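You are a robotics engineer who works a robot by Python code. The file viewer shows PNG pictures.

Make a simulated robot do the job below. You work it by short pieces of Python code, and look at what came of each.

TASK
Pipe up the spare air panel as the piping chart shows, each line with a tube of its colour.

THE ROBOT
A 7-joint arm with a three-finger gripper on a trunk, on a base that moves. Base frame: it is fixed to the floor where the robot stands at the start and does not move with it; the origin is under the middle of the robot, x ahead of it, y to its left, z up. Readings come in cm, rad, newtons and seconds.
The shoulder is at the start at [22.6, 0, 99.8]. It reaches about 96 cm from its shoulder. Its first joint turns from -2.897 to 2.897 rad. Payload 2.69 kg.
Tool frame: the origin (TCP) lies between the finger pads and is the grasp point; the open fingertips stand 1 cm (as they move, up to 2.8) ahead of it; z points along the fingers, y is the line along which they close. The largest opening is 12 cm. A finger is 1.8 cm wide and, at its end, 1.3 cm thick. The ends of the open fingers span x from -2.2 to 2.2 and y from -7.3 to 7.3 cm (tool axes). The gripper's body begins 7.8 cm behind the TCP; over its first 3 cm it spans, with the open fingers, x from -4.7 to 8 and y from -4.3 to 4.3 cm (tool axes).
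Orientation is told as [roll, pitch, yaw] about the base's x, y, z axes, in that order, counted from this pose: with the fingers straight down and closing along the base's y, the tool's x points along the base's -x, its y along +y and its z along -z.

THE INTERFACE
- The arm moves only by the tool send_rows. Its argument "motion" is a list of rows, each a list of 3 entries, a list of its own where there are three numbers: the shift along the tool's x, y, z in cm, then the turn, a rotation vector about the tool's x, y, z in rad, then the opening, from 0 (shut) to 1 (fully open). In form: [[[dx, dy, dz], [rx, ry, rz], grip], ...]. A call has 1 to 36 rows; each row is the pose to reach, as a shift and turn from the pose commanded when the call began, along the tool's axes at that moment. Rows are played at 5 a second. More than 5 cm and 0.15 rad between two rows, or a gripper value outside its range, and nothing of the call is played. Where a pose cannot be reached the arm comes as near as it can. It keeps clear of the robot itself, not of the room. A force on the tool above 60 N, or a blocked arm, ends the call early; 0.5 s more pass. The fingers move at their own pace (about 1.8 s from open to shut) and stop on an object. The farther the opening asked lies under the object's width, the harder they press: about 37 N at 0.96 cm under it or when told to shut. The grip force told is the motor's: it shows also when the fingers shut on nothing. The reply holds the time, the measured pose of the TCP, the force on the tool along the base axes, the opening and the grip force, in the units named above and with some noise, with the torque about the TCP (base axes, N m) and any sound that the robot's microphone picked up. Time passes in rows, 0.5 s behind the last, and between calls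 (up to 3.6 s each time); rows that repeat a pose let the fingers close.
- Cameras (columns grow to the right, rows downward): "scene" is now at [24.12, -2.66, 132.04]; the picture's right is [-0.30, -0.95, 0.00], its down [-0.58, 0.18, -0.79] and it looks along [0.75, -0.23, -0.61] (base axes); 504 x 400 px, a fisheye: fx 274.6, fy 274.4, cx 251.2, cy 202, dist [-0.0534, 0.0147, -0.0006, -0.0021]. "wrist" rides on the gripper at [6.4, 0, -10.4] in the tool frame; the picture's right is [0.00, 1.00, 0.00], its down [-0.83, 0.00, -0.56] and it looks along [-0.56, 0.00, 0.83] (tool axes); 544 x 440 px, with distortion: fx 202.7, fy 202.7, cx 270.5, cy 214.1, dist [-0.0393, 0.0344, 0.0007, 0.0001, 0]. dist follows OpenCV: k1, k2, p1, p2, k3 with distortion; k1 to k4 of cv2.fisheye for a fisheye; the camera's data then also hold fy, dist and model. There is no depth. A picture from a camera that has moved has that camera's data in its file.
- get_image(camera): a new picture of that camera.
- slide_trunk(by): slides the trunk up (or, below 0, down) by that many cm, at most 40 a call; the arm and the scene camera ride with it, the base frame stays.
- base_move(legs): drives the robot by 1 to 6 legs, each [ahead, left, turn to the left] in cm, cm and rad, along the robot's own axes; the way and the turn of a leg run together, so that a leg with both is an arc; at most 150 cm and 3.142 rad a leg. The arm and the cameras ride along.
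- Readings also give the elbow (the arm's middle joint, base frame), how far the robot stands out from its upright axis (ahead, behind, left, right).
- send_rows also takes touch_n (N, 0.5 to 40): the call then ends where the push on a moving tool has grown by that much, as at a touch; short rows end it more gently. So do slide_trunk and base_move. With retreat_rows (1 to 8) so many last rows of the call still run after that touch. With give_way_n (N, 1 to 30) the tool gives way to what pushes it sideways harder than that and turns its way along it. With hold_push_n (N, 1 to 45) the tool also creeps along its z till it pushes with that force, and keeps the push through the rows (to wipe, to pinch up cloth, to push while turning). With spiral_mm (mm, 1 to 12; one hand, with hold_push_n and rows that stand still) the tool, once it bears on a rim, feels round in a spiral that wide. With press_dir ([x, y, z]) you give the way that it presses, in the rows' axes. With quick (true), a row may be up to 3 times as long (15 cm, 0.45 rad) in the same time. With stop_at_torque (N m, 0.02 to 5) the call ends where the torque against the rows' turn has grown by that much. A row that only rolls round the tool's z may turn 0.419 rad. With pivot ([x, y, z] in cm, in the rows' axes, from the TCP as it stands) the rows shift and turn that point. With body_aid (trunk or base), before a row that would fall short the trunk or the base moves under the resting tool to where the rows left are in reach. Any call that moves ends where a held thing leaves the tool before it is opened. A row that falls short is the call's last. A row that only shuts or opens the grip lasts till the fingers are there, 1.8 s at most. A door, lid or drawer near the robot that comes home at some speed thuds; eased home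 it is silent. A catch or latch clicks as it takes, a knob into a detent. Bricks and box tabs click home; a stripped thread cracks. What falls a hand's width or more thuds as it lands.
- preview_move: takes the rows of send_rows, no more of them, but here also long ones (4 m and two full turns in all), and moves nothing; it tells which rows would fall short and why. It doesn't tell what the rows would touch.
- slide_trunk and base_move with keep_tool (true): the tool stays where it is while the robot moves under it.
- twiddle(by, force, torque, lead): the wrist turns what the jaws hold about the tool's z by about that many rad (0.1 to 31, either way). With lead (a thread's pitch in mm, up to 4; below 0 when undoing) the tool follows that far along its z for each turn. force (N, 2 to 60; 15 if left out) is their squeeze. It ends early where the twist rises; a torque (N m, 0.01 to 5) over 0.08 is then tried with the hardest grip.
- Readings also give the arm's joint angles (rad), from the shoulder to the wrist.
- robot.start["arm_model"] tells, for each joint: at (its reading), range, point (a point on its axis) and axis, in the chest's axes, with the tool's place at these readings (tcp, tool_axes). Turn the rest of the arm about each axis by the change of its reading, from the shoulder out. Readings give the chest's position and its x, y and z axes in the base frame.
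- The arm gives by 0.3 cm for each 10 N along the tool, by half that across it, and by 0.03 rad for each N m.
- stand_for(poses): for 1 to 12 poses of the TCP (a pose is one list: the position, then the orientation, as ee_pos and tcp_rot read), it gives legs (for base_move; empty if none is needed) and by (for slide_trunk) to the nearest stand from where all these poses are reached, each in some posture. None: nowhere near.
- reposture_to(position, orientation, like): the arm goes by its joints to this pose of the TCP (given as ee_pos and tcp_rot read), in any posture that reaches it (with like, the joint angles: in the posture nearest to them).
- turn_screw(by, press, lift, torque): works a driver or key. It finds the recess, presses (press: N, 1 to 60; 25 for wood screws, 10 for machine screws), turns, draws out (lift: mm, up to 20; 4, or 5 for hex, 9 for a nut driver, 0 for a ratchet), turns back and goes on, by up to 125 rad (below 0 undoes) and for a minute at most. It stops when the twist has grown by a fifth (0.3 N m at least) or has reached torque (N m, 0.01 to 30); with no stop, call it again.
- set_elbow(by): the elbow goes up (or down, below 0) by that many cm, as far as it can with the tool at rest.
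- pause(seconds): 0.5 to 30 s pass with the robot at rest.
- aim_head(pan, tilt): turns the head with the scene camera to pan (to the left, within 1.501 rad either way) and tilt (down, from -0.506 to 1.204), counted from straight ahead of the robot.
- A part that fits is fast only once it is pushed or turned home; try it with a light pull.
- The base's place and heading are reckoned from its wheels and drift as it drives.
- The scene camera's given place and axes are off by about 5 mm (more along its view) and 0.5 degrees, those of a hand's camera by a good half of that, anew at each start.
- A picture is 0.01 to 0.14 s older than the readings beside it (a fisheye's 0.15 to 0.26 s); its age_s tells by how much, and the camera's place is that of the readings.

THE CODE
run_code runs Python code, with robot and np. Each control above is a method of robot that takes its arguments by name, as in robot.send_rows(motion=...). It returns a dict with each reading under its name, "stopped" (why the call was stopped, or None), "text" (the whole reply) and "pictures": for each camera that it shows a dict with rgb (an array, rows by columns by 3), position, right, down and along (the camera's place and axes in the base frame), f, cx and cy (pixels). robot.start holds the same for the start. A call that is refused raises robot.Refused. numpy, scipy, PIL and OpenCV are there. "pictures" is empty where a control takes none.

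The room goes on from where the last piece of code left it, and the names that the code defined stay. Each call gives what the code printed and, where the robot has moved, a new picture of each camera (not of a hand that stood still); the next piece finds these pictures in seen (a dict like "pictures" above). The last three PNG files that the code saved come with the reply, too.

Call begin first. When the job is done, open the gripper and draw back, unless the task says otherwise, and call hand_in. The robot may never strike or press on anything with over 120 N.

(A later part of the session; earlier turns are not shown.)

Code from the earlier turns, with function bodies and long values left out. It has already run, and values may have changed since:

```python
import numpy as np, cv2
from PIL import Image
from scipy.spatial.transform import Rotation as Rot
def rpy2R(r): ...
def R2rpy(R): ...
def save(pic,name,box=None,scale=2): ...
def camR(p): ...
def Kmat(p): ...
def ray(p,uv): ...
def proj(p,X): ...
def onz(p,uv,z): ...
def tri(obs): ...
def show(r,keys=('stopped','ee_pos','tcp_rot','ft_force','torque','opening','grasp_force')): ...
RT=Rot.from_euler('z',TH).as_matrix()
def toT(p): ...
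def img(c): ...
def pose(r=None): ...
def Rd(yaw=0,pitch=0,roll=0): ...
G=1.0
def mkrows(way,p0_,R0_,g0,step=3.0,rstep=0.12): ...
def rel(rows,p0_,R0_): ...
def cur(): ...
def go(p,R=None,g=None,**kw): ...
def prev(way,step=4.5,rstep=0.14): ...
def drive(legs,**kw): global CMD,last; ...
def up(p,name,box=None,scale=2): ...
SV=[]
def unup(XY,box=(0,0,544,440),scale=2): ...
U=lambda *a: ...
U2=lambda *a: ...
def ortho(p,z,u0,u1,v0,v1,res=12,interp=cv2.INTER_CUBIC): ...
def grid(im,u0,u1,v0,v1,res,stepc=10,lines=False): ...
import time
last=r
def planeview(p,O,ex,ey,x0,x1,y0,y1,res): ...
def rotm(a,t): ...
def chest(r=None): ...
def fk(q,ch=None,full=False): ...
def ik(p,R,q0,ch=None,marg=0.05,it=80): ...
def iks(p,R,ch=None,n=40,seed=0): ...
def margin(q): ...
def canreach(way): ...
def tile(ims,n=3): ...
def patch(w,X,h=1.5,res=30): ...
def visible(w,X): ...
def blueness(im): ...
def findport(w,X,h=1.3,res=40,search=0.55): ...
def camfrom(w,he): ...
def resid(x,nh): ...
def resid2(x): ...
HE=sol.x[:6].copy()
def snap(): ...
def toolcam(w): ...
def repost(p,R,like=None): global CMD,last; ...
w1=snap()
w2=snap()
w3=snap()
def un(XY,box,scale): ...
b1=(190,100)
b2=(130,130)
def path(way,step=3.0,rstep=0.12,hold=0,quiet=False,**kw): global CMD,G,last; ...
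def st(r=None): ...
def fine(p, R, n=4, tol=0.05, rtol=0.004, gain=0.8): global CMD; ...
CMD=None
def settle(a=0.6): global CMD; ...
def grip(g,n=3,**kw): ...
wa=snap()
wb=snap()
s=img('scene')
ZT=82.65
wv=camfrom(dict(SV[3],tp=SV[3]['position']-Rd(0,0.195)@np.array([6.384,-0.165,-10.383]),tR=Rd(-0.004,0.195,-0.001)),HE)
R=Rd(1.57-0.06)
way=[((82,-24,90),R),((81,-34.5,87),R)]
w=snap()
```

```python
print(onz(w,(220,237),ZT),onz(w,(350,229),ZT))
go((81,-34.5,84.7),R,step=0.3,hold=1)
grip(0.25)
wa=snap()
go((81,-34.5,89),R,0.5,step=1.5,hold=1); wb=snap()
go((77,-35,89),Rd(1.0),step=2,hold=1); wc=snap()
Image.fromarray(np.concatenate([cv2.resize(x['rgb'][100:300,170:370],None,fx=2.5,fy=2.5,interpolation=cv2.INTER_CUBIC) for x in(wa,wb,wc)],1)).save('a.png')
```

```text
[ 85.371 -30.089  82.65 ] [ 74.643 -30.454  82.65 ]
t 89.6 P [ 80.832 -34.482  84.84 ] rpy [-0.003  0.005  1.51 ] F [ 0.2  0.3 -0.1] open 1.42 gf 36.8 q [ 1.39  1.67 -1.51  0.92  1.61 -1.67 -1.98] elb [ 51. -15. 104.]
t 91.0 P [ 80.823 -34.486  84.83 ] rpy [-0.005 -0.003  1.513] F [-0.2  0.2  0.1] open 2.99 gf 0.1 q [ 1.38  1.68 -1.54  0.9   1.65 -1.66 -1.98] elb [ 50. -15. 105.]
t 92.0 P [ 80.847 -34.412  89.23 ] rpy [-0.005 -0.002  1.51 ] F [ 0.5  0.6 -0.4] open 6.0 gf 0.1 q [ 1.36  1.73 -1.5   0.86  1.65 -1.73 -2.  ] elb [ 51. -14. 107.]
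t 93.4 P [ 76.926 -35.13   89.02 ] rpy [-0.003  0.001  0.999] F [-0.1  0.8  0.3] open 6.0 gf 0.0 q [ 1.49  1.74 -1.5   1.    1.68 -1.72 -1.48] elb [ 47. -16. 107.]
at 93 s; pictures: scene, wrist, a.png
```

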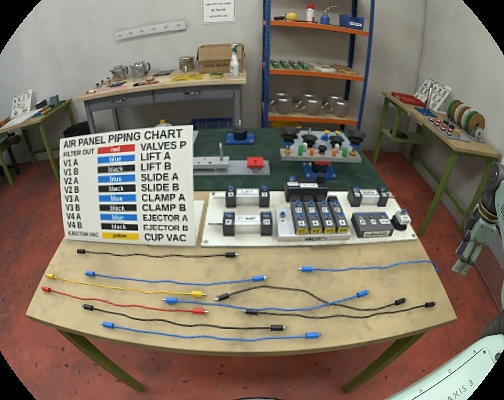

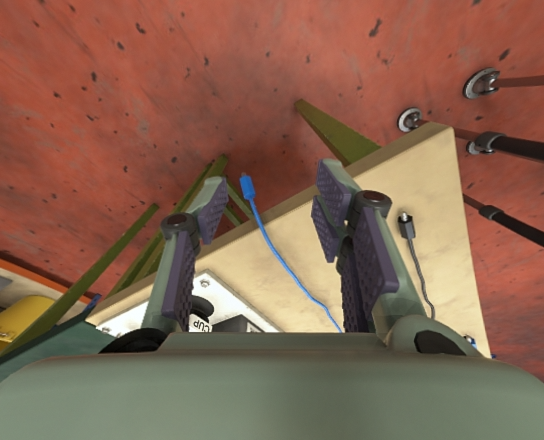

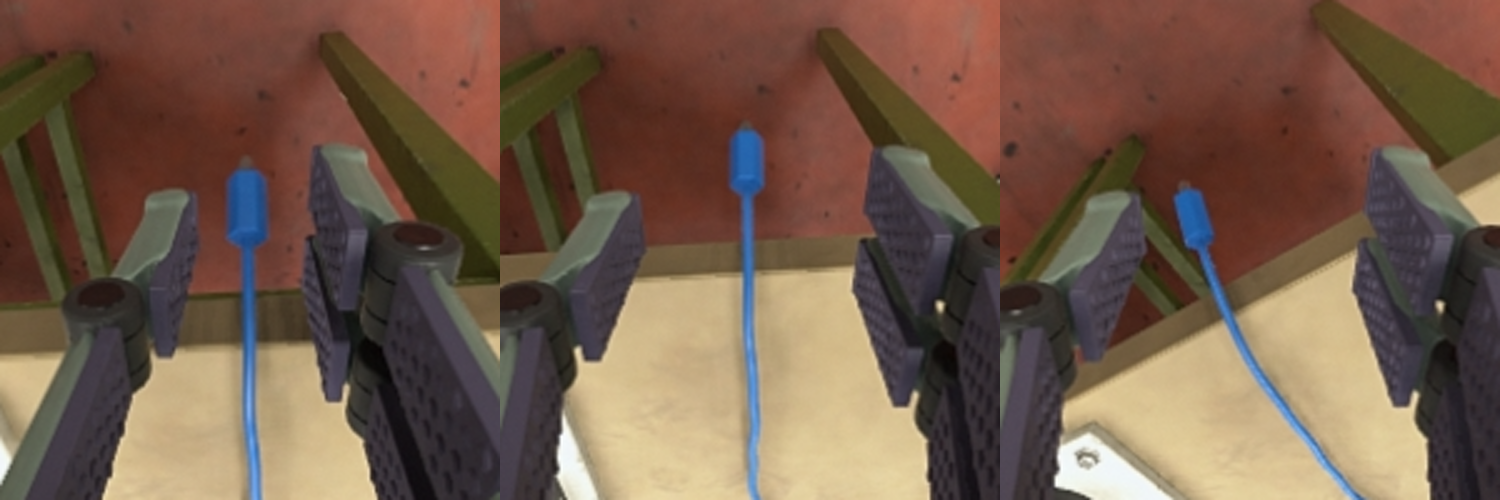

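```python
from scipy.ndimage import map_coordinates,gaussian_filter
def fproj(p,X):
    c=(X-p['position'])@camR(p); x=c[...,0]/c[...,2];y=c[...,1]/c[...,2];r2=x*x+y*y;d=p['dist']
    if p['model']=='fisheye':
        r=np.sqrt(r2);th=np.arctan(r);s=th*(1+d[0]*th**2+d[1]*th**4+d[2]*th**6+d[3]*th**8)/np.maximum(r,1e-9);xd=x*s;yd=y*s
    else:
        s=1+d[0]*r2+d[1]*r2*r2
        xd=x*s+2*d[2]*x*y+d[3]*(r2+2*x*x);yd=y*s+d[2]*(r2+2*y*y)+2*d[3]*x*y
    return np.stack([xd*p['f']+p['cx'],yd*p['fy']+p['cy']],-1)
def unit(v): v=np.array(v,float);return v/np.linalg.norm(v,axis=-1,keepdims=True)
def frame(d,ref=(0,0,1)):
    d=unit(d);ref=np.array(ref,float)
    if abs(d@ref)>0.95: ref=np.array([1.,0,0])
    a=unit(np.cross(ref,d));return np.array([a,np.cross(d,a),d]).T   # x = towards a corner of the hexagon, z = towards the stem
HR=0.693;HL=1.2
_an=np.arange(6)*np.pi/3
HV=np.c_[HR*np.cos(_an),HR*np.sin(_an),np.zeros(6)]
HN=np.c_[np.cos(_an+np.pi/6),np.sin(_an+np.pi/6),np.zeros(6)]
def plug_edges(c,Rm,cam):
    # c (N,3), Rm (N,3,3) -> A,B (N,E,3), w (N,E)
    N=len(c); e=np.einsum('nij,ni->nj',Rm,cam['position']-c)
    fs=(e@HN.T-0.6)>0; ff=(e[:,2]>HL)[:,None]; fb=(e[:,2]<-HL)[:,None]
    z=np.array([0,0,HL]); A=[];B=[];W=[]
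    wt=lambda a,b: np.where(a^b,1.0,np.where(a&b,0.25,0.0))
    A.append(np.broadcast_to(HV-z,(N,6,3)));B.append(np.broadcast_to(HV+z,(N,6,3)));W.append(wt(fs,np.roll(fs,1,1)))
    A.append(np.broadcast_to(HV+z,(N,6,3)));B.append(np.broadcast_to(np.roll(HV,-1,0)+z,(N,6,3)));W.append(wt(fs,ff))
    A.append(np.broadcast_to(HV-z,(N,6,3)));B.append(np.broadcast_to(np.roll(HV,-1,0)-z,(N,6,3)));W.append(wt(fs,fb))
    s=unit(np.c_[-e[:,1],e[:,0],np.zeros(N)])
    cot=e[:,2]/np.hypot(e[:,0],e[:,1])
    for r,z0,z1,w in((0.25,HL+np.clip(-cot*0.6,0,0.75),HL+0.8+0*cot,0.5),(0.2,-HL-np.clip(cot*0.6,0,1.4),-HL-1.5+0*cot,0.5)):
        for sg in(1,-1):
            A.append((sg*r*s+np.outer(z0,[0,0,1]))[:,None]);B.append((sg*r*s+np.outer(z1,[0,0,1]))[:,None]);W.append(np.full((N,1),w))
    A=np.concatenate(A,1);B=np.concatenate(B,1);W=np.concatenate(W,1)
    return np.einsum('nij,nej->nei',Rm,A)+c[:,None],np.einsum('nij,nej->nei',Rm,B)+c[:,None],W
def gradmaps(w,sig):
    key=('g',sig)
    if key not in w:
        f=np.sqrt(w['rgb'].astype('f4')/255)
        f=np.stack([f.mean(2),(f[...,2]-f[...,0])*0.8,(f[...,1]-(f[...,0]+f[...,2])/2)*0.8],-1)
        w[key]=np.concatenate([gaussian_filter(f,(sig,sig,0),order=(0,1,0)),gaussian_filter(f,(sig,sig,0),order=(1,0,0))],-1)*sig
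    return w[key]
def samp(M,uv):
    x=np.clip(uv[...,0],0,M.shape[1]-1.001);y=np.clip(uv[...,1],0,M.shape[0]-1.001)
    i=y.astype(int);j=x.astype(int);a=(y-i)[...,None];b=(x-j)[...,None]
    return M[i,j]*(1-a)*(1-b)+M[i+1,j]*a*(1-b)+M[i,j+1]*(1-a)*b+M[i+1,j+1]*a*b
def plug_score(c,Rm,cams,sig):
    tot=0
    for cam in cams:
        A,B,W=plug_edges(c,Rm,cam); a=fproj(cam,A);b=fproj(cam,B)
        L=np.linalg.norm(b-a,axis=-1)+1e-6; n=np.stack([-(b-a)[...,1],(b-a)[...,0]],-1)/L[...,None]
        t=(np.arange(6)+.5)/6; P=a[:,:,None]+(b-a)[:,:,None]*t[None,None,:,None]
        g=samp(gradmaps(cam,sig),P); gn=g[...,:3]*n[:,:,None,0:1]+g[...,3:]*n[:,:,None,1:2]
        m=np.linalg.norm(gn,axis=-1); m=np.sqrt(m+0.004)
        tot=tot+(m.mean(-1)*L*W).sum(1)/(L*W).sum(1)
    return tot/len(cams)
def fitplug(cams,c0,d0=None,R0_=None,sp=(0.25,0.25,0.25),sr=(0.15,0.15,0.5),axes=None,N=400,seed=0,prior=0.002):
    rs=np.random.RandomState(seed); R0_=frame(d0) if R0_ is None else R0_
    axes=np.eye(3) if axes is None else axes
    s0=np.r_[sp,sr].astype(float)+1e-6; mu=np.zeros(6);C=np.diag(s0**2)
    def P(x): return np.array(c0)+x[:,:3]@axes.T, R0_@Rot.from_rotvec(x[:,3:]*[1,1,0]).as_matrix()@Rot.from_rotvec(x[:,3:]*[0,0,1]).as_matrix()
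    for it,sig in enumerate([1.5]*4+[1.0]*5+[0.7]*9):
        x=rs.multivariate_normal(mu,C,N,check_valid='ignore');x[0]=mu
        sc=plug_score(*P(x),cams,sig); s=sc-prior*((x/s0)[:,:5]**2).sum(1)*0.5
        el=x[np.argsort(-s)[:N//10]]; C=0.3*C+0.7*((el-mu).T@(el-mu)/len(el)); mu=el.mean(0)
    c,Rm=P(mu[None]); return c[0],Rm[0],float(plug_score(c,Rm,cams,0.7)[0])
def overlay(cam,c,Rm,h=40,scale=6,marks=(),draw=True):
    uv=fproj(cam,np.array(c,float)); x0=int(round(uv[0]))-h;y0=int(round(uv[1]))-h
    im=cv2.copyMakeBorder(cam['rgb'],300,300,300,300,0)[y0+300:y0+300+2*h,x0+300:x0+300+2*h]
    im=cv2.resize(im,None,fx=scale,fy=scale,interpolation=cv2.INTER_CUBIC)
    im=(255*(im/255.)**0.8).astype('u1')
    tp=lambda q: tuple(int(round(v)) for v in (q-[x0,y0]+0.5)*scale-0.5)
    if draw and Rm is not None:
        A,B,W=plug_edges(np.array([c]),Rm[None],cam)
        for a,b,w in zip(fproj(cam,A[0]),fproj(cam,B[0]),W[0]):
            if w>0: cv2.line(im,tp(a),tp(b),(0,255,0) if w>0.3 else (0,160,0),1,cv2.LINE_AA)
        cv2.circle(im,tp(fproj(cam,c+Rm[:,2]*2.2)),2,(255,0,255),-1)
    for m in marks: cv2.drawMarker(im,tp(fproj(cam,np.array(m,float))),(255,0,0),cv2.MARKER_CROSS,9,1)
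    return im
def showfit(cams,c,Rm,name='a.png',h=36,scale=6,marks=()):
    Image.fromarray(np.concatenate([np.concatenate([overlay(k,c,Rm,h,scale,marks,dr) for k in cams],1) for dr in(False,True)],0)).save(name)
bx=(170,100)
F=tri([(wa,un((247,174),bx,2.5)),(wb,un((246,131),bx,2.5)),(wc,un((187,194),bx,2.5))]);Bk=tri([(wa,un((248,238),bx,2.5)),(wb,un((247,187),bx,2.5)),(wc,un((200,243),bx,2.5))]);print(F,Bk)
t=time.time();c,Rm,sc=fitplug([wa,wb,wc],(F[0]+Bk[0])/2,F[0]-Bk[0]);print(c,Rm[:,2],Rm[:,0],sc,time.time()-t)
showfit([wa,wb,wc],c,Rm)
```

```text
(array([ 81.062, -34.113,  78.001]), [np.float64(0.0806111211228766), np.float64(0.09158962075485858), np.float64(0.01842400893897031)]) (array([ 81.086, -32.642,  80.315]), [np.float64(0.07607275573790381), np.float64(0.07155315872402469), np.float64(0.01594309827854561)])
[ 81.091 -33.309  79.246] [-0.002 -0.538 -0.843] [ 0.831  0.468 -0.301] 0.26827243406850215 1.1798617839813232
at 93 s; pictures: a.png
```

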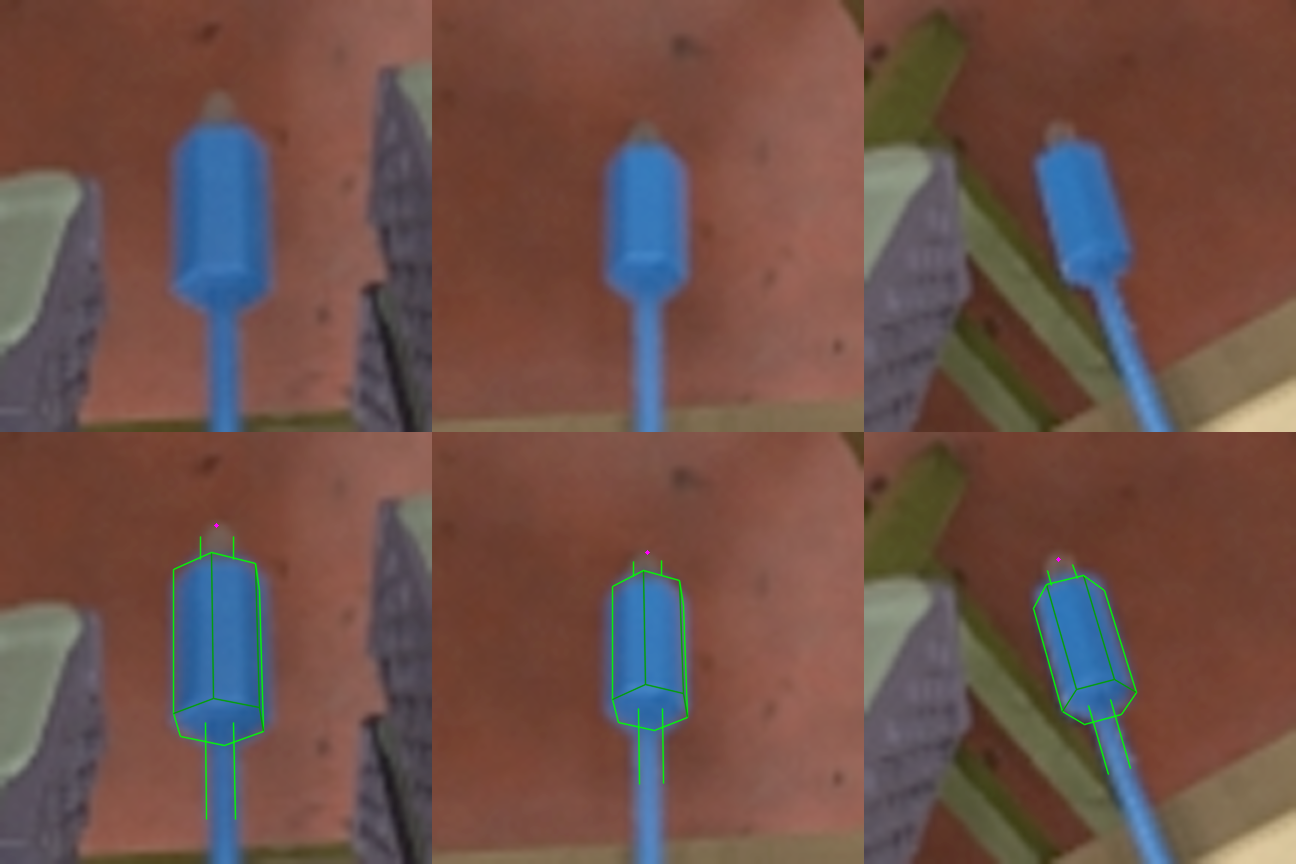

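```python
def grasp_pose(c,d,gam=np.radians(40),cz=1.5,cx=0.0,hdir=None):
    d=unit(d); h=np.array([d[0],d[1],0]) if hdir is None else np.array([hdir[0],hdir[1],0.]); h=unit(h)
    y=unit(np.cross([0,0,-1.],h)); y=unit(y-d*(y@d))
    n=np.cross(y,d)
    z=d*np.cos(gam)-n*np.sin(gam); x=d*np.sin(gam)+n*np.cos(gam)
    R=np.array([x,y,z]).T
    assert np.linalg.det(R)>0.99
    return np.array(c)-R@np.array([cx,0,cz]),R
def inhand(c,Rm,p=None,R=None):
    if p is None: p,R=pose()
    return R.T@(c-p),R.T@Rm
pg,Rg=grasp_pose(c,Rm[:,2]);print(pg,R2rpy(Rg),Rg)
go(pg-Rg[:,2]*7,Rg,0.28,hold=1);settle()
go(pg-Rg[:,2]*3,Rg,step=1.5,hold=1);settle()
wd=snap()
c,Rm,sc=fitplug([wa,wc,wd],c,R0_=Rm,sp=(.1,.1,.1),sr=(.08,.08,.5));print(c,Rm[:,2],sc)
pg,Rg=grasp_pose(c,Rm[:,2])
go(pg,Rg,step=0.7,touch_n=4,hold=1)
we=snap(); ch,Rh=inhand(c,Rm);print('before closing',ch,Rh[:,2])
grip(0)
wf=snap()
c2,R2,sc=fitplug([toolcam(wf)],ch*[1,0,1],R0_=Rh,sp=(.15,.15,.15),sr=(.1,.1,.5));print('in hand',c2,R2[:,2],sc)
Image.fromarray(np.concatenate([overlay(wd,c,Rm),overlay(we,c,Rm),overlay(toolcam(wf),c2,R2),overlay(toolcam(wf),c2,None)],1)).save('a.png')
```

```text
[ 81.091 -33.504  80.733] [ 0.    -0.13   1.567] [[-0.003 -1.     0.   ]
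 [-0.992  0.003  0.13 ]
 [-0.13  -0.    -0.992]]
t 94.7 P [ 81.072 -34.301  87.68 ] rpy [-0.004 -0.137  1.566] F [0.8 0.4 0. ] open 3.44 gf 0.0 q [ 1.27  1.69 -1.48  0.64  1.68 -1.8  -2.18] elb [ 54. -14. 105.]
t 96.0 P [ 81.052 -34.169  83.59 ] rpy [ 0.005 -0.124  1.569] F [-0.7 -0.3  1. ] open 3.44 gf 0.1 q [ 1.31  1.63 -1.48  0.73  1.64 -1.75 -2.13] elb [ 53. -14. 103.]
[ 81.148 -33.328  79.114] [-0.002 -0.539 -0.842] 0.2521552133142061
t 97.6 P [ 80.958 -33.389  80.59 ] rpy [ 0.001 -0.127  1.569] F [ 1.2  0.4 -0.6] open 3.44 gf 0.0 q [ 1.34  1.59 -1.51  0.79  1.66 -1.7  -2.1 ] elb [ 52. -15. 102.]
before closing [ 0.126 -0.192  1.472] [0.642 0.001 0.767]
t 99.1 P [ 80.948 -33.392  80.64 ] rpy [ 0.001 -0.127  1.569] F [ 0.   0.  -0.1] open 1.41 gf 36.7 q [ 1.34  1.59 -1.51  0.79  1.66 -1.7  -2.1 ] elb [ 52. -15. 102.]
in hand [0.082 0.038 1.639] [0.639 0.022 0.769] 0.22696328320258324
at 99 s; pictures: scene, wrist, a.png
```

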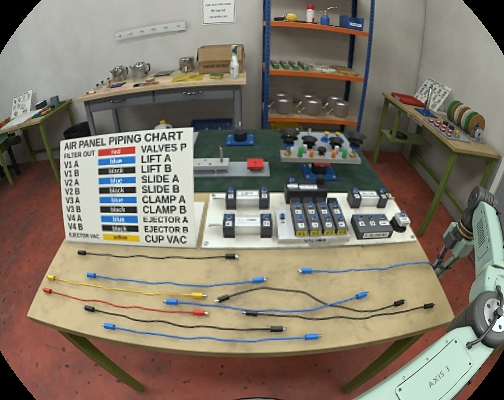

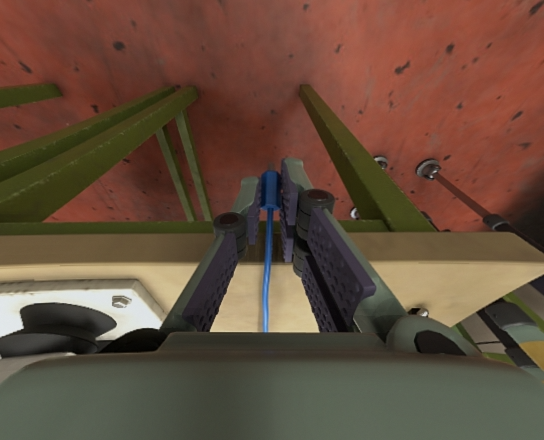

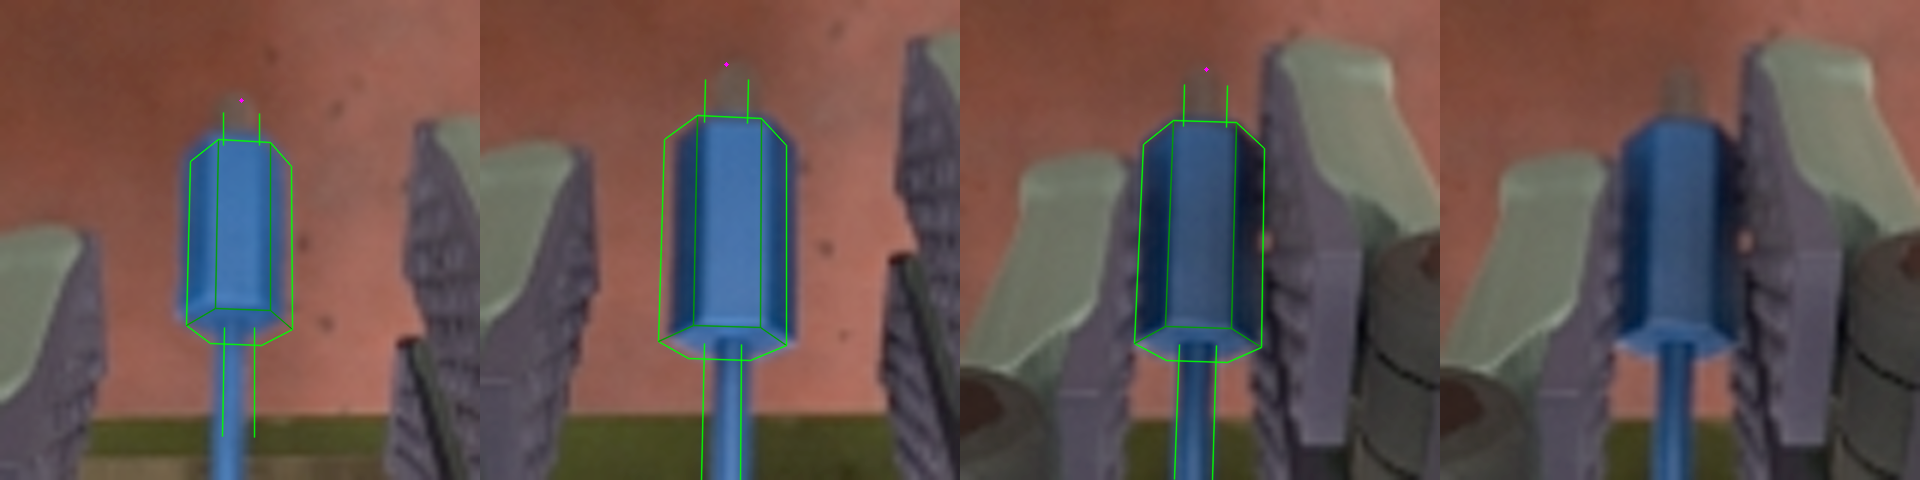

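```python
def plug_to(cw,yaw,ch,dh,dw=(0,0,-1)):
    # tool pose that puts the held plug's centre at cw, its axis along dw, hand heading yaw
    g=np.arctan2(dh[0],dh[2]); R=Rd(yaw,-g)
    a=R@unit(dh); b=unit(dw); ax=np.cross(a,b); s=np.linalg.norm(ax)
    if s>1e-9: R=Rot.from_rotvec(ax/s*np.arctan2(s,a@b)).as_matrix()@R
    return np.array(cw,float)-R@ch,R
CH,RH=c2,R2
p1,R1=plug_to((80,-20,97),0.5,CH,RH[:,2])
way=[((81,-34,88),Rg),((80.5,-29,95),Rd(1.2,-0.3)),(p1,R1)]
print(canreach(way)); path(way,step=2,rstep=0.08,hold=3)
s=img('scene');save(s,'a.png',(250,110,490,310),5)
w=snap();c3,R3,sc=fitplug([toolcam(w)],CH,R0_=RH,sp=(.15,.15,.15),sr=(.1,.1,.3));print('in hand',c3,R3[:,2],sc);showfit([toolcam(w)],c3,R3,'b.png')
```

```text
(True, 'every row is in reach')
t 103.8 P [ 78.994 -20.342  98.46 ] rpy [-0.024 -0.696  0.515] F [-0.   0.3 -0.1] open 1.41 gf 36.9 q [ 1.84  1.59 -1.19  1.6   2.05 -1.4  -0.69] elb [ 34. -16. 103.]
in hand [0.058 0.039 1.654] [ 0.624 -0.001  0.781] 0.22054843232661678
at 104 s; pictures: scene, wrist, a.png, b.png
```

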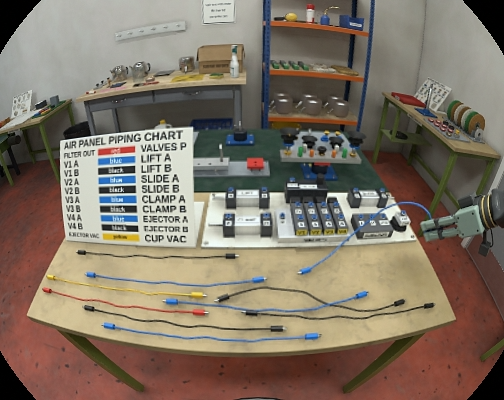

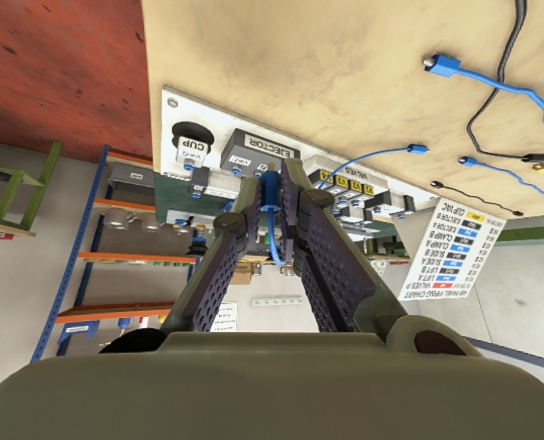

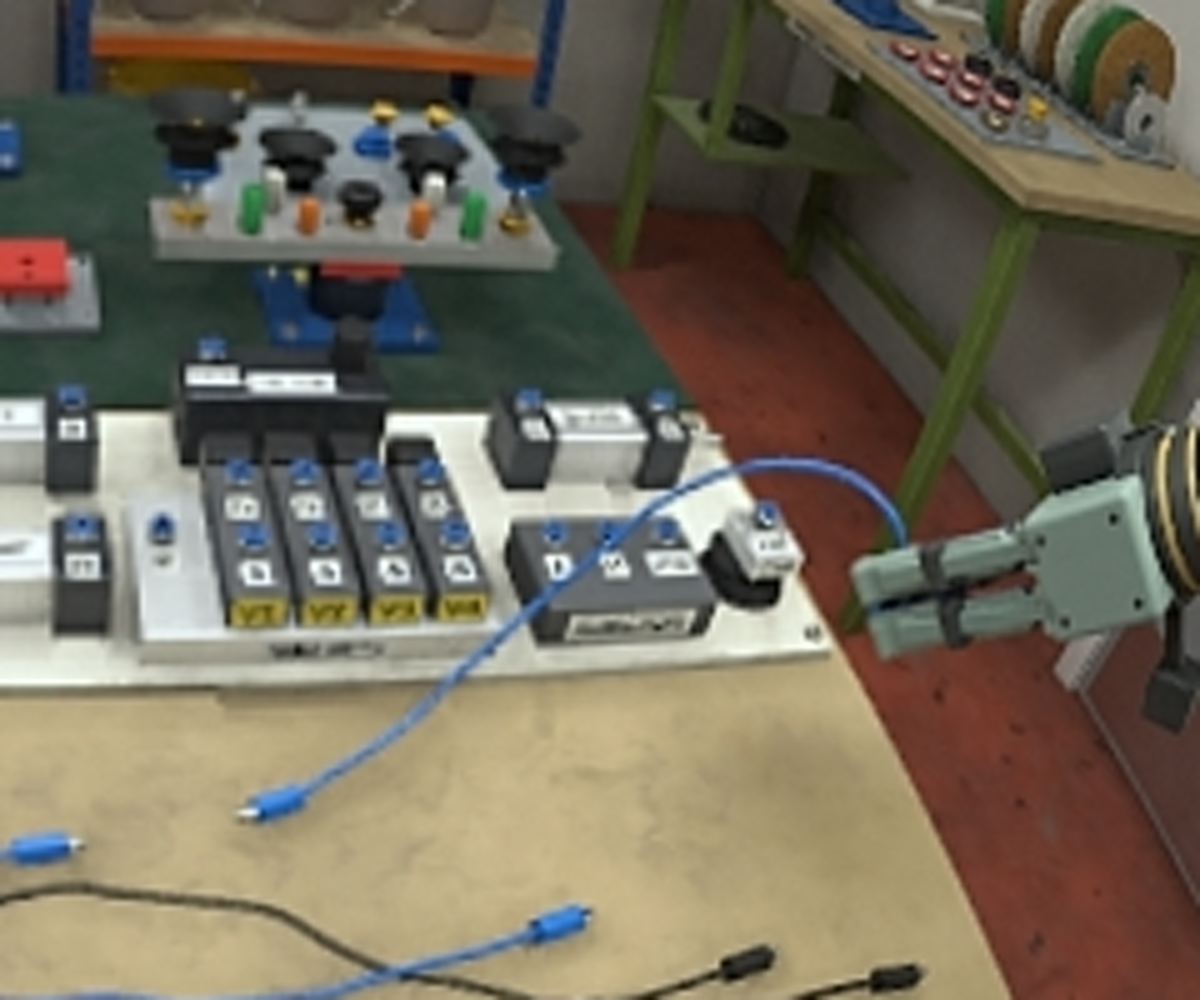

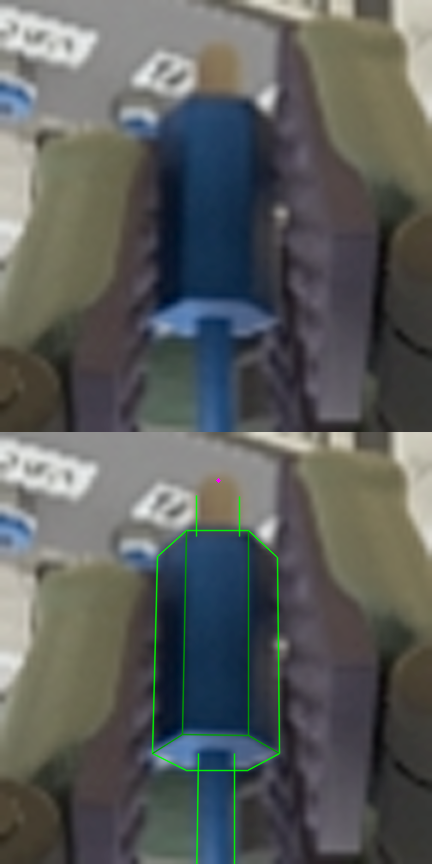

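```python
R=Rd(1.5,0.15)
tip=CH+RH[:,2]*2.3
pt=np.array([81.5,-28.0,ZT+0.25])-R@tip; print(pt)
path([((80.5,-25,94),Rd(1.2,-0.2)),(pt+[0,0,2],R)],step=2,rstep=0.08);settle()
go(pt,R,step=0.4,touch_n=3)
grip(0.25)
go(pt+[0,0,10],R,step=2)
go((74,0,104),Rd(0.3),0.4)
go((72,45,100),Rd(-0.8))
go((70.4,70,92),Rd(-1.57),hold=2)
w=snap()
```

```text
[ 81.732 -25.969  86.038]
t 108.5 P [ 81.615 -25.832  88.13 ] rpy [-0.001  0.149  1.5  ] F [ 0.6 -0.1 -0.8] open 1.41 gf 37.4 q [ 1.5   1.75 -1.51  1.39  1.59 -1.66 -1.61] elb [ 46. -16. 107.]
t 110.2 P [ 81.833 -25.918  86.18 ] rpy [-0.001  0.149  1.498] F [-0.3 -0.6 -0.2] open 1.41 gf 36.6 q [ 1.5   1.73 -1.54  1.4   1.58 -1.62 -1.6 ] elb [ 47. -15. 107.]
t 111.6 P [ 81.845 -25.924  86.16 ] rpy [-0.001  0.149  1.498] F [ 0.2 -0.2  0.2] open 2.96 gf 0.0 q [ 1.5   1.73 -1.54  1.4   1.57 -1.62 -1.6 ] elb [ 47. -15. 107.]
t 113.1 P [ 81.744 -25.857  96.22 ] rpy [-0.001  0.147  1.498] F [ 0.  -0.6  0.2] open 2.96 gf 0.1 q [ 1.46  1.85 -1.43  1.29  1.66 -1.76 -1.66] elb [ 48. -14. 111.]
t 115.7 P [ 74.213  -0.119 104.22 ] rpy [-0.005  0.     0.297] F [0.  0.4 0.5] open 4.75 gf 0.0 q [ 1.6   1.95 -1.08  1.92  2.11 -1.86  0.2 ] elb [ 43. -14. 116.]
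t 119.3 P [ 71.873  44.981 100.13 ] rpy [-0.007 -0.002 -0.8  ] F [-0.4  0.1 -0.4] open 4.75 gf 0.0 q [ 0.41  1.99 -1.22  1.94  2.1  -1.72  2.44] elb [ 72.  10. 117.]
t 121.3 P [70.732 64.573 93.59 ] rpy [-0.01  -0.005 -1.395] F [ 0.3  0.6 -1.2] open 4.75 gf 0.0 q [-0.2   2.16 -1.77  1.52  2.18 -1.44  3.  ] elb [ 70.  29. 120.]
   > out of reach, approached as far as the arm can: row 8 (row 8: joint 2, 7 at its end (1 is at the shoulder); short by 2.8 cm and 0.087 rad)
at 121 s; pictures: scene, wrist
```

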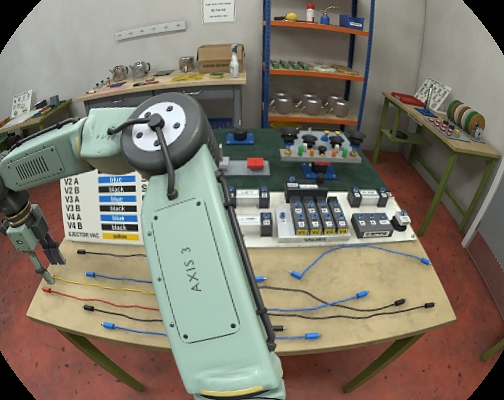

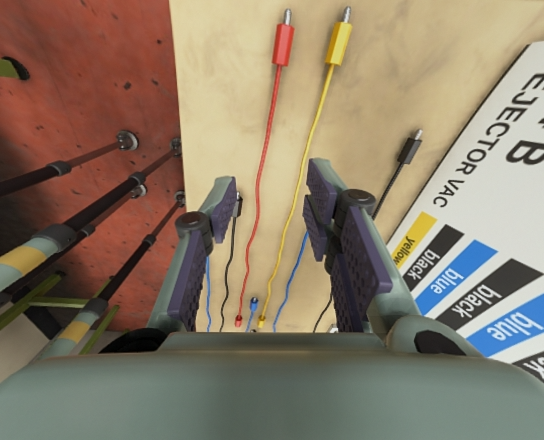

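```python
path([((70,50,102),Rd(-0.6)),((72,10,102),Rd(0.3))],quiet=True)
go((78,-4,102),Rd(0.0,0.1),1.0,hold=5)
w=snap()
go((68.3,-22.3,90),Rd(1.57),0.25,hold=3);settle()
wk=snap(); s=img('scene')
def topview(ws,u0=60,u1=92,v0=-36,v1=40,res=16,z=83.25,name='a.png'):
    Image.fromarray(np.concatenate([grid(ortho(x,z,u0,u1,v0,v1,res),u0,u1,v0,v1,res,5) for x in ws],0)).save(name)
topview([w,s])
```

```text
t 128.2 P [ 78.071  -4.064 101.76 ] rpy [0.004 0.096 0.002] F [-0.2 -0.1  0. ] open 11.99 gf 0.2 q [ 1.48  1.94 -1.24  1.72  2.04 -1.91  0.37] elb [ 47. -13. 115.]
t 131.7 P [ 68.451 -22.269  89.58 ] rpy [-0.005 -0.004  1.569] F [ 0.2 -0.4 -0.1] open 2.98 gf 0.0 q [ 1.87  1.73 -1.39  1.74  1.76 -1.72 -1.67] elb [ 33. -16. 107.]
at 132 s; pictures: scene, wrist, a.png
```

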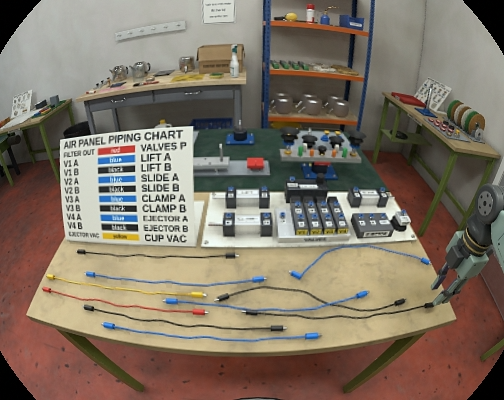

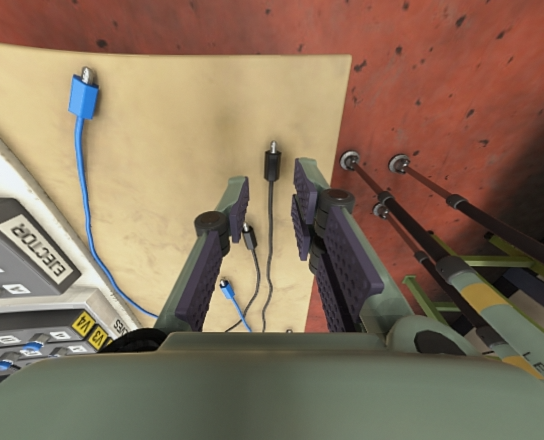

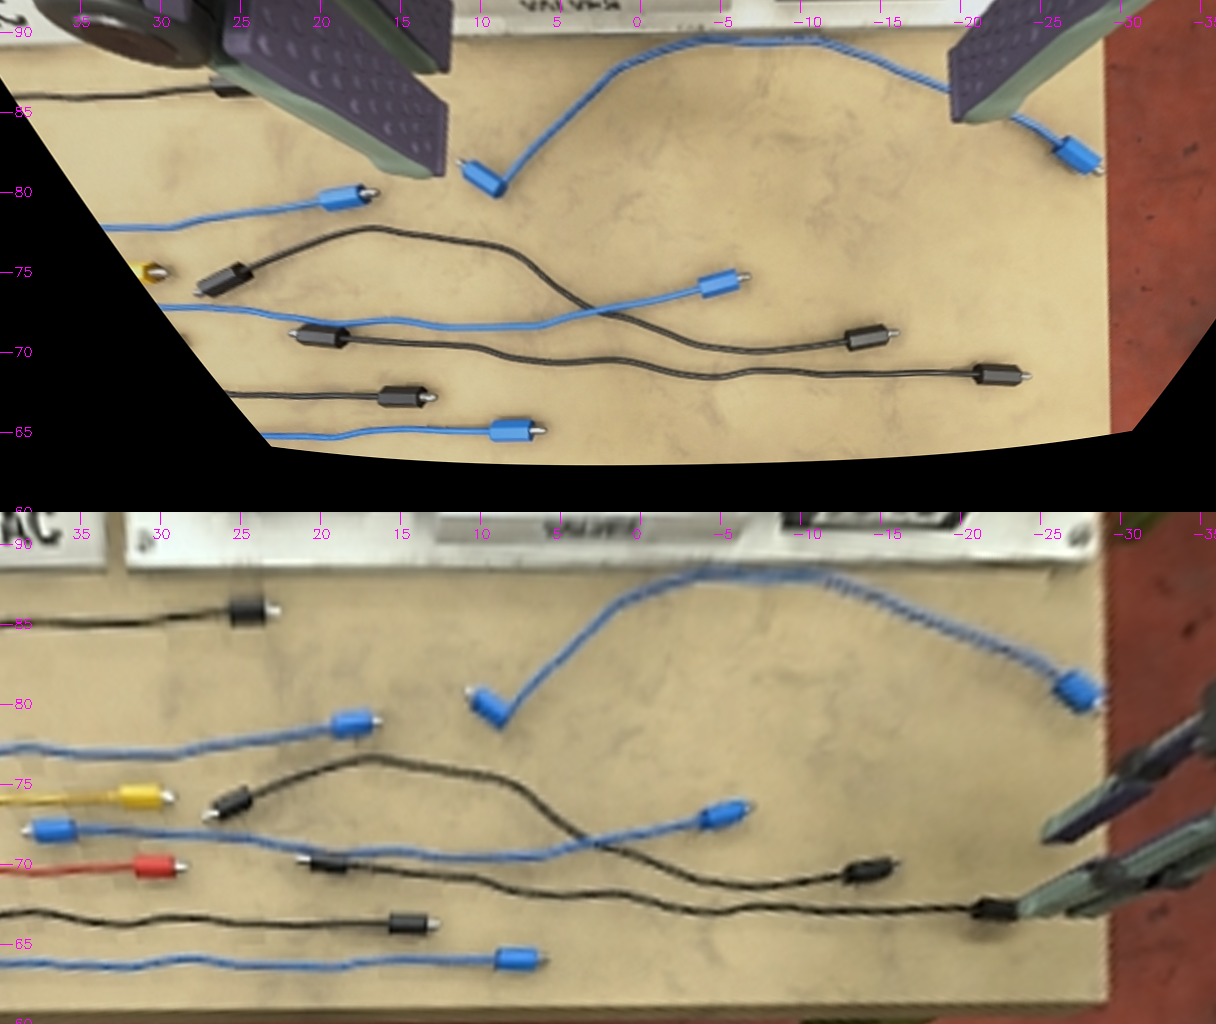

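```python
path([((72,-15,95),Rd(1.0)),((81,9,89),Rd(0.3))],hold=2);wa=snap()
go((82,9,89),Rd(-1.2),0.4,hold=2);wb=snap()
c,Rm,sc=fitplug([wa,wb],(80.9,9.7,83.25),(0.55,0.83,0),sp=(.4,.4,.1));print(c,Rm[:,2],sc)
showfit([wa,wb],c,Rm,h=60,scale=4)
```

```text
t 135.1 P [81.081  9.139 89.04 ] rpy [ 0.002 -0.002  0.296] F [-0.1  0.5  0.3] open 2.98 gf 0.1 q [ 1.33  1.88 -1.44  2.05  1.91 -1.54  0.44] elb [ 52. -13. 112.]
t 138.1 P [81.985  9.003 88.97 ] rpy [ 0.003 -0.002 -1.204] F [ 0.2  0.2 -0.1] open 4.79 gf 0.0 q [ 1.31  1.89 -1.44  2.02  1.91 -1.54  1.93] elb [ 53. -13. 112.]
[80.728  9.787 83.273] [ 0.56   0.826 -0.069] 0.23666934852131566
at 138 s; pictures: scene, wrist, a.png
```

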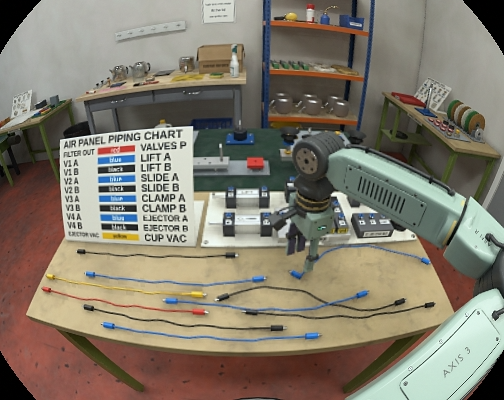

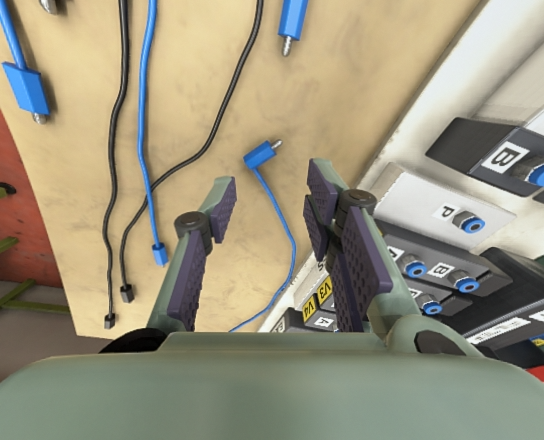

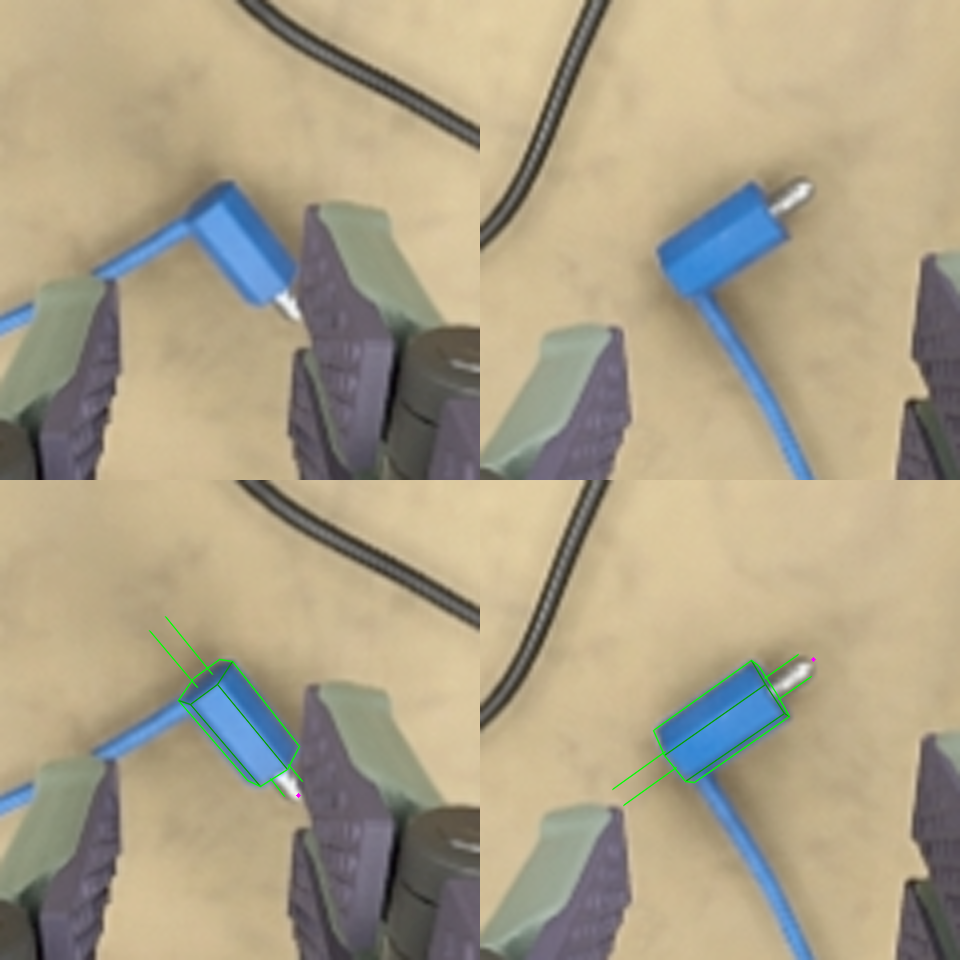

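```python
def fitflat(cams,c0,ang,sp=0.4):
    c,Rm,sc=fitplug(cams,(c0[0],c0[1],ZT+0.6),(np.cos(ang),np.sin(ang),0),sp=(sp,sp,0.06),sr=(0.02,0.15,0.15))
    return c,Rm,sc
def pick_flat(c0,ang,flip=False,op=0.2,side=0.0,zt=ZT,along=0.0):
    # pinch a lying plug from above; camera on the stem side unless flip
    def P(c,d):
        h=np.array([d[0],d[1],0]);h=unit(h); yaw=np.arctan2(-h[1],-h[0])+(np.pi if flip else 0)
        R=Rd(yaw); return np.array([c[0],c[1],zt+2.3])+R[:,1]*side+h*along,R
    p,R=P(c0,(np.cos(ang),np.sin(ang)))
    go(p+[0,0,3.0],R,op,hold=3,quiet=True);settle()
    w=snap(); c,Rm,sc=fitplug([w],(c0[0],c0[1],zt+0.6),(np.cos(ang),np.sin(ang),0),sp=(0.4,0.4,0.03),sr=(0.02,0.15,0.15)); print('plug',c,Rm[:,2],sc)
    p,R=P(c,Rm[:,2])
    go(p+[0,0,1.3],R,step=1,hold=1,quiet=True);settle()
    w2=snap(); c,Rm,sc=fitplug([w2],c,R0_=Rm,sp=(0.15,0.15,0.03),sr=(0.02,0.06,0.15)); print('plug',c,Rm[:,2],sc)
    p,R=P(c,Rm[:,2])
    go(p,R,step=0.3,touch_n=4)
    grip(0)
    w3=snap()
    Image.fromarray(np.concatenate([overlay(w,c,Rm),overlay(w2,c,Rm),overlay(w3,c,None)],1)).save('a.png')
    return c,Rm,p,R
path([((78,0,96),Rd(0.2)),((68.5,-22.3,92),Rd(1.57))],quiet=True)
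c,Rm,p,R=pick_flat((68.6,-22.3),-1.57)
go(p+[0,-3,5],R,step=1,hold=2)
s=img('scene');save(s,'b.png',(230,200,490,350),5)
```

```text
plug [ 68.452 -22.371  83.249] [-0.017 -1.    -0.003] 0.23122832131625723
plug [ 68.437 -22.313  83.248] [-0.024 -1.     0.004] 0.2183438957451809
t 146.6 P [ 68.417 -22.401  85.12 ] rpy [0.001 0.004 1.547] F [0.2 1.2 0.2] open 2.4 gf 0.1 q [ 1.87  1.65 -1.44  1.78  1.67 -1.68 -1.63] elb [ 33. -16. 104.]
t 148.2 P [ 68.414 -22.392  85.11 ] rpy [0.001 0.004 1.547] F [-0.1 -0.  -0.2] open 1.39 gf 36.9 q [ 1.87  1.65 -1.44  1.78  1.67 -1.68 -1.63] elb [ 33. -16. 104.]
t 149.9 P [ 68.568 -25.3    90.01 ] rpy [0.001 0.004 1.547] F [-0.2  0.2  0. ] open 1.39 gf 37.2 q [ 1.84  1.72 -1.38  1.64  1.73 -1.75 -1.72] elb [ 34. -16. 107.]
at 150 s; pictures: scene, wrist, a.png, b.png
```

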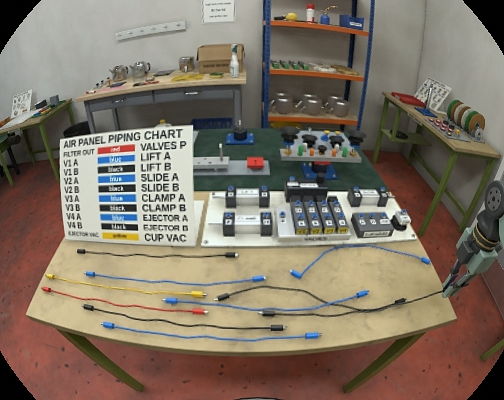

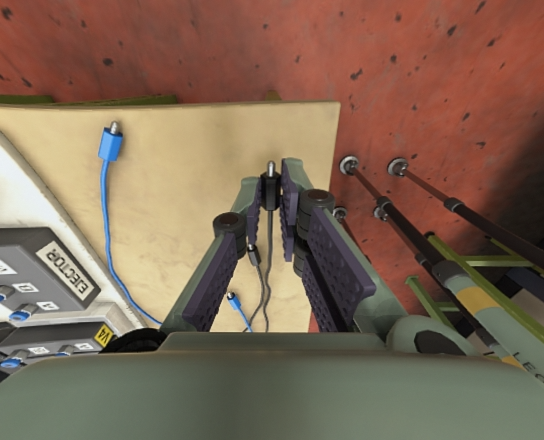

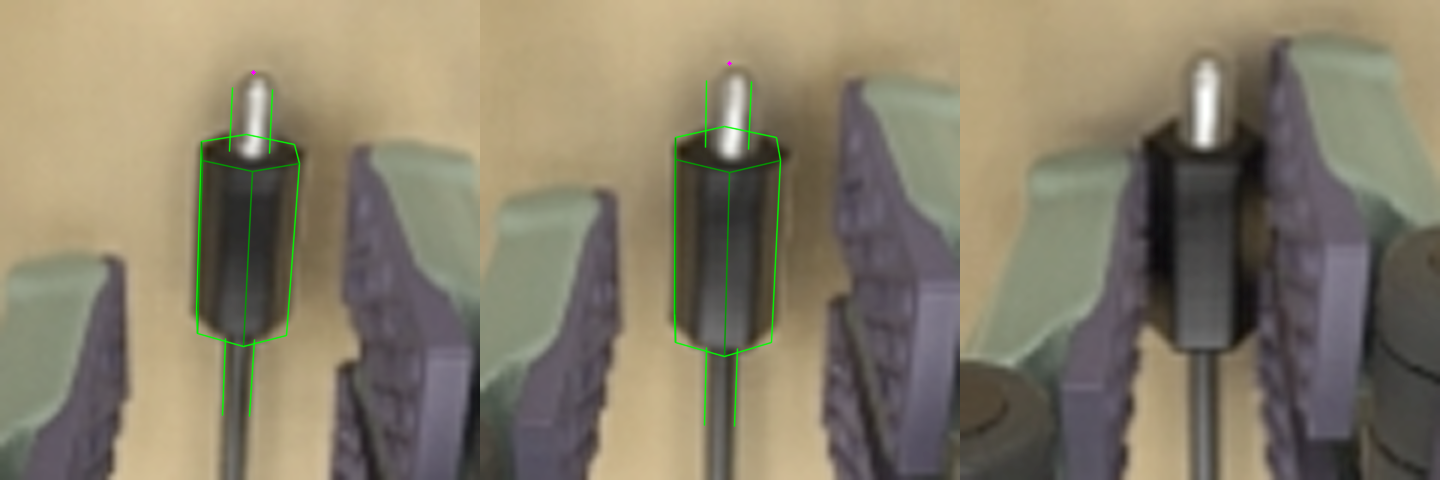

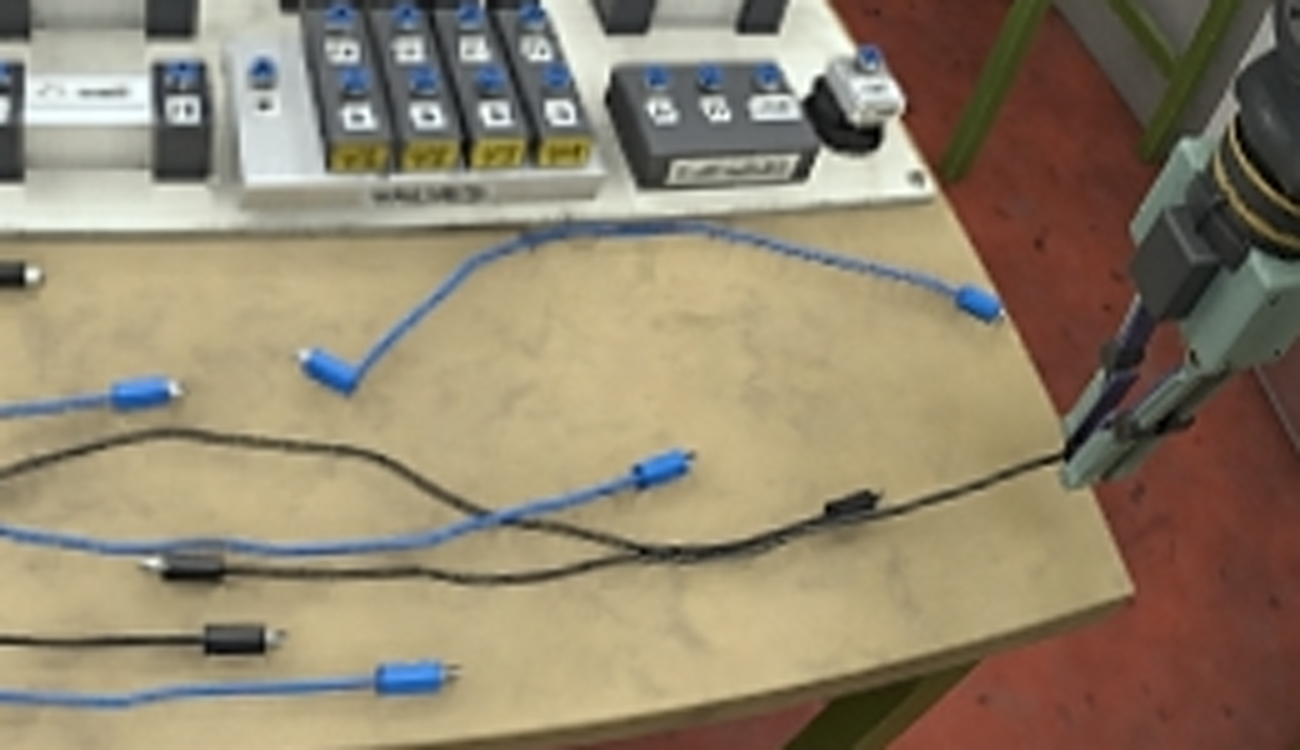

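```python
def hang_right(u,vc=-34.2,yaw=1.57):
    R=Rd(yaw)
    path([((u,vc+2,87.5),R),((u,vc,86),R)],step=1.2,quiet=True);settle()
    go((u,vc,84.6),R,step=0.4,hold=1,quiet=True)
    grip(0.3,quiet=True); robot.pause(seconds=0.5)
    wa=snap()
    go((u,vc,86),R,0.7,step=1.5,hold=2,quiet=True)
    go((u-1.5,vc-0.5,86),Rd(yaw-0.6),step=2,hold=2,quiet=True); wb=snap()
    go((u+1.5,vc-0.5,86),Rd(yaw+0.5),step=2,hold=2); wc=snap()
    return [wa,wb,wc]
def gridfit(cams,c0,d0,sp=(0.6,0.8,0.8),sr=(0.25,0.25,0.3),tries=3,R0_=None):
    best=max((fitplug(cams,c0,d0,R0_=R0_,sp=sp,sr=sr,seed=k,N=600,prior=0.001) for k in range(tries)),key=lambda t:t[2])
    return best
ws=hang_right(69)
c,Rm,sc=gridfit(ws,(69,-33,79.6),(0,-0.55,-0.83));print(c,Rm[:,2],Rm[:,0],sc)
showfit(ws,c,Rm,h=45,scale=5)
```

```text
t 160.1 P [ 70.629 -34.8    86.01 ] rpy [ 0.    -0.006  2.075] F [-0.1 -0.1  0.1] open 8.44 gf 0.0 q [ 1.68  1.65 -1.45  1.24  1.61 -1.72 -2.52] elb [ 40. -17. 104.]
[ 69.024 -33.147  79.616] [-0.005 -0.611 -0.792] [ 1.     0.001 -0.007] 0.21054449973501962
at 160 s; pictures: scene, wrist, a.png
```

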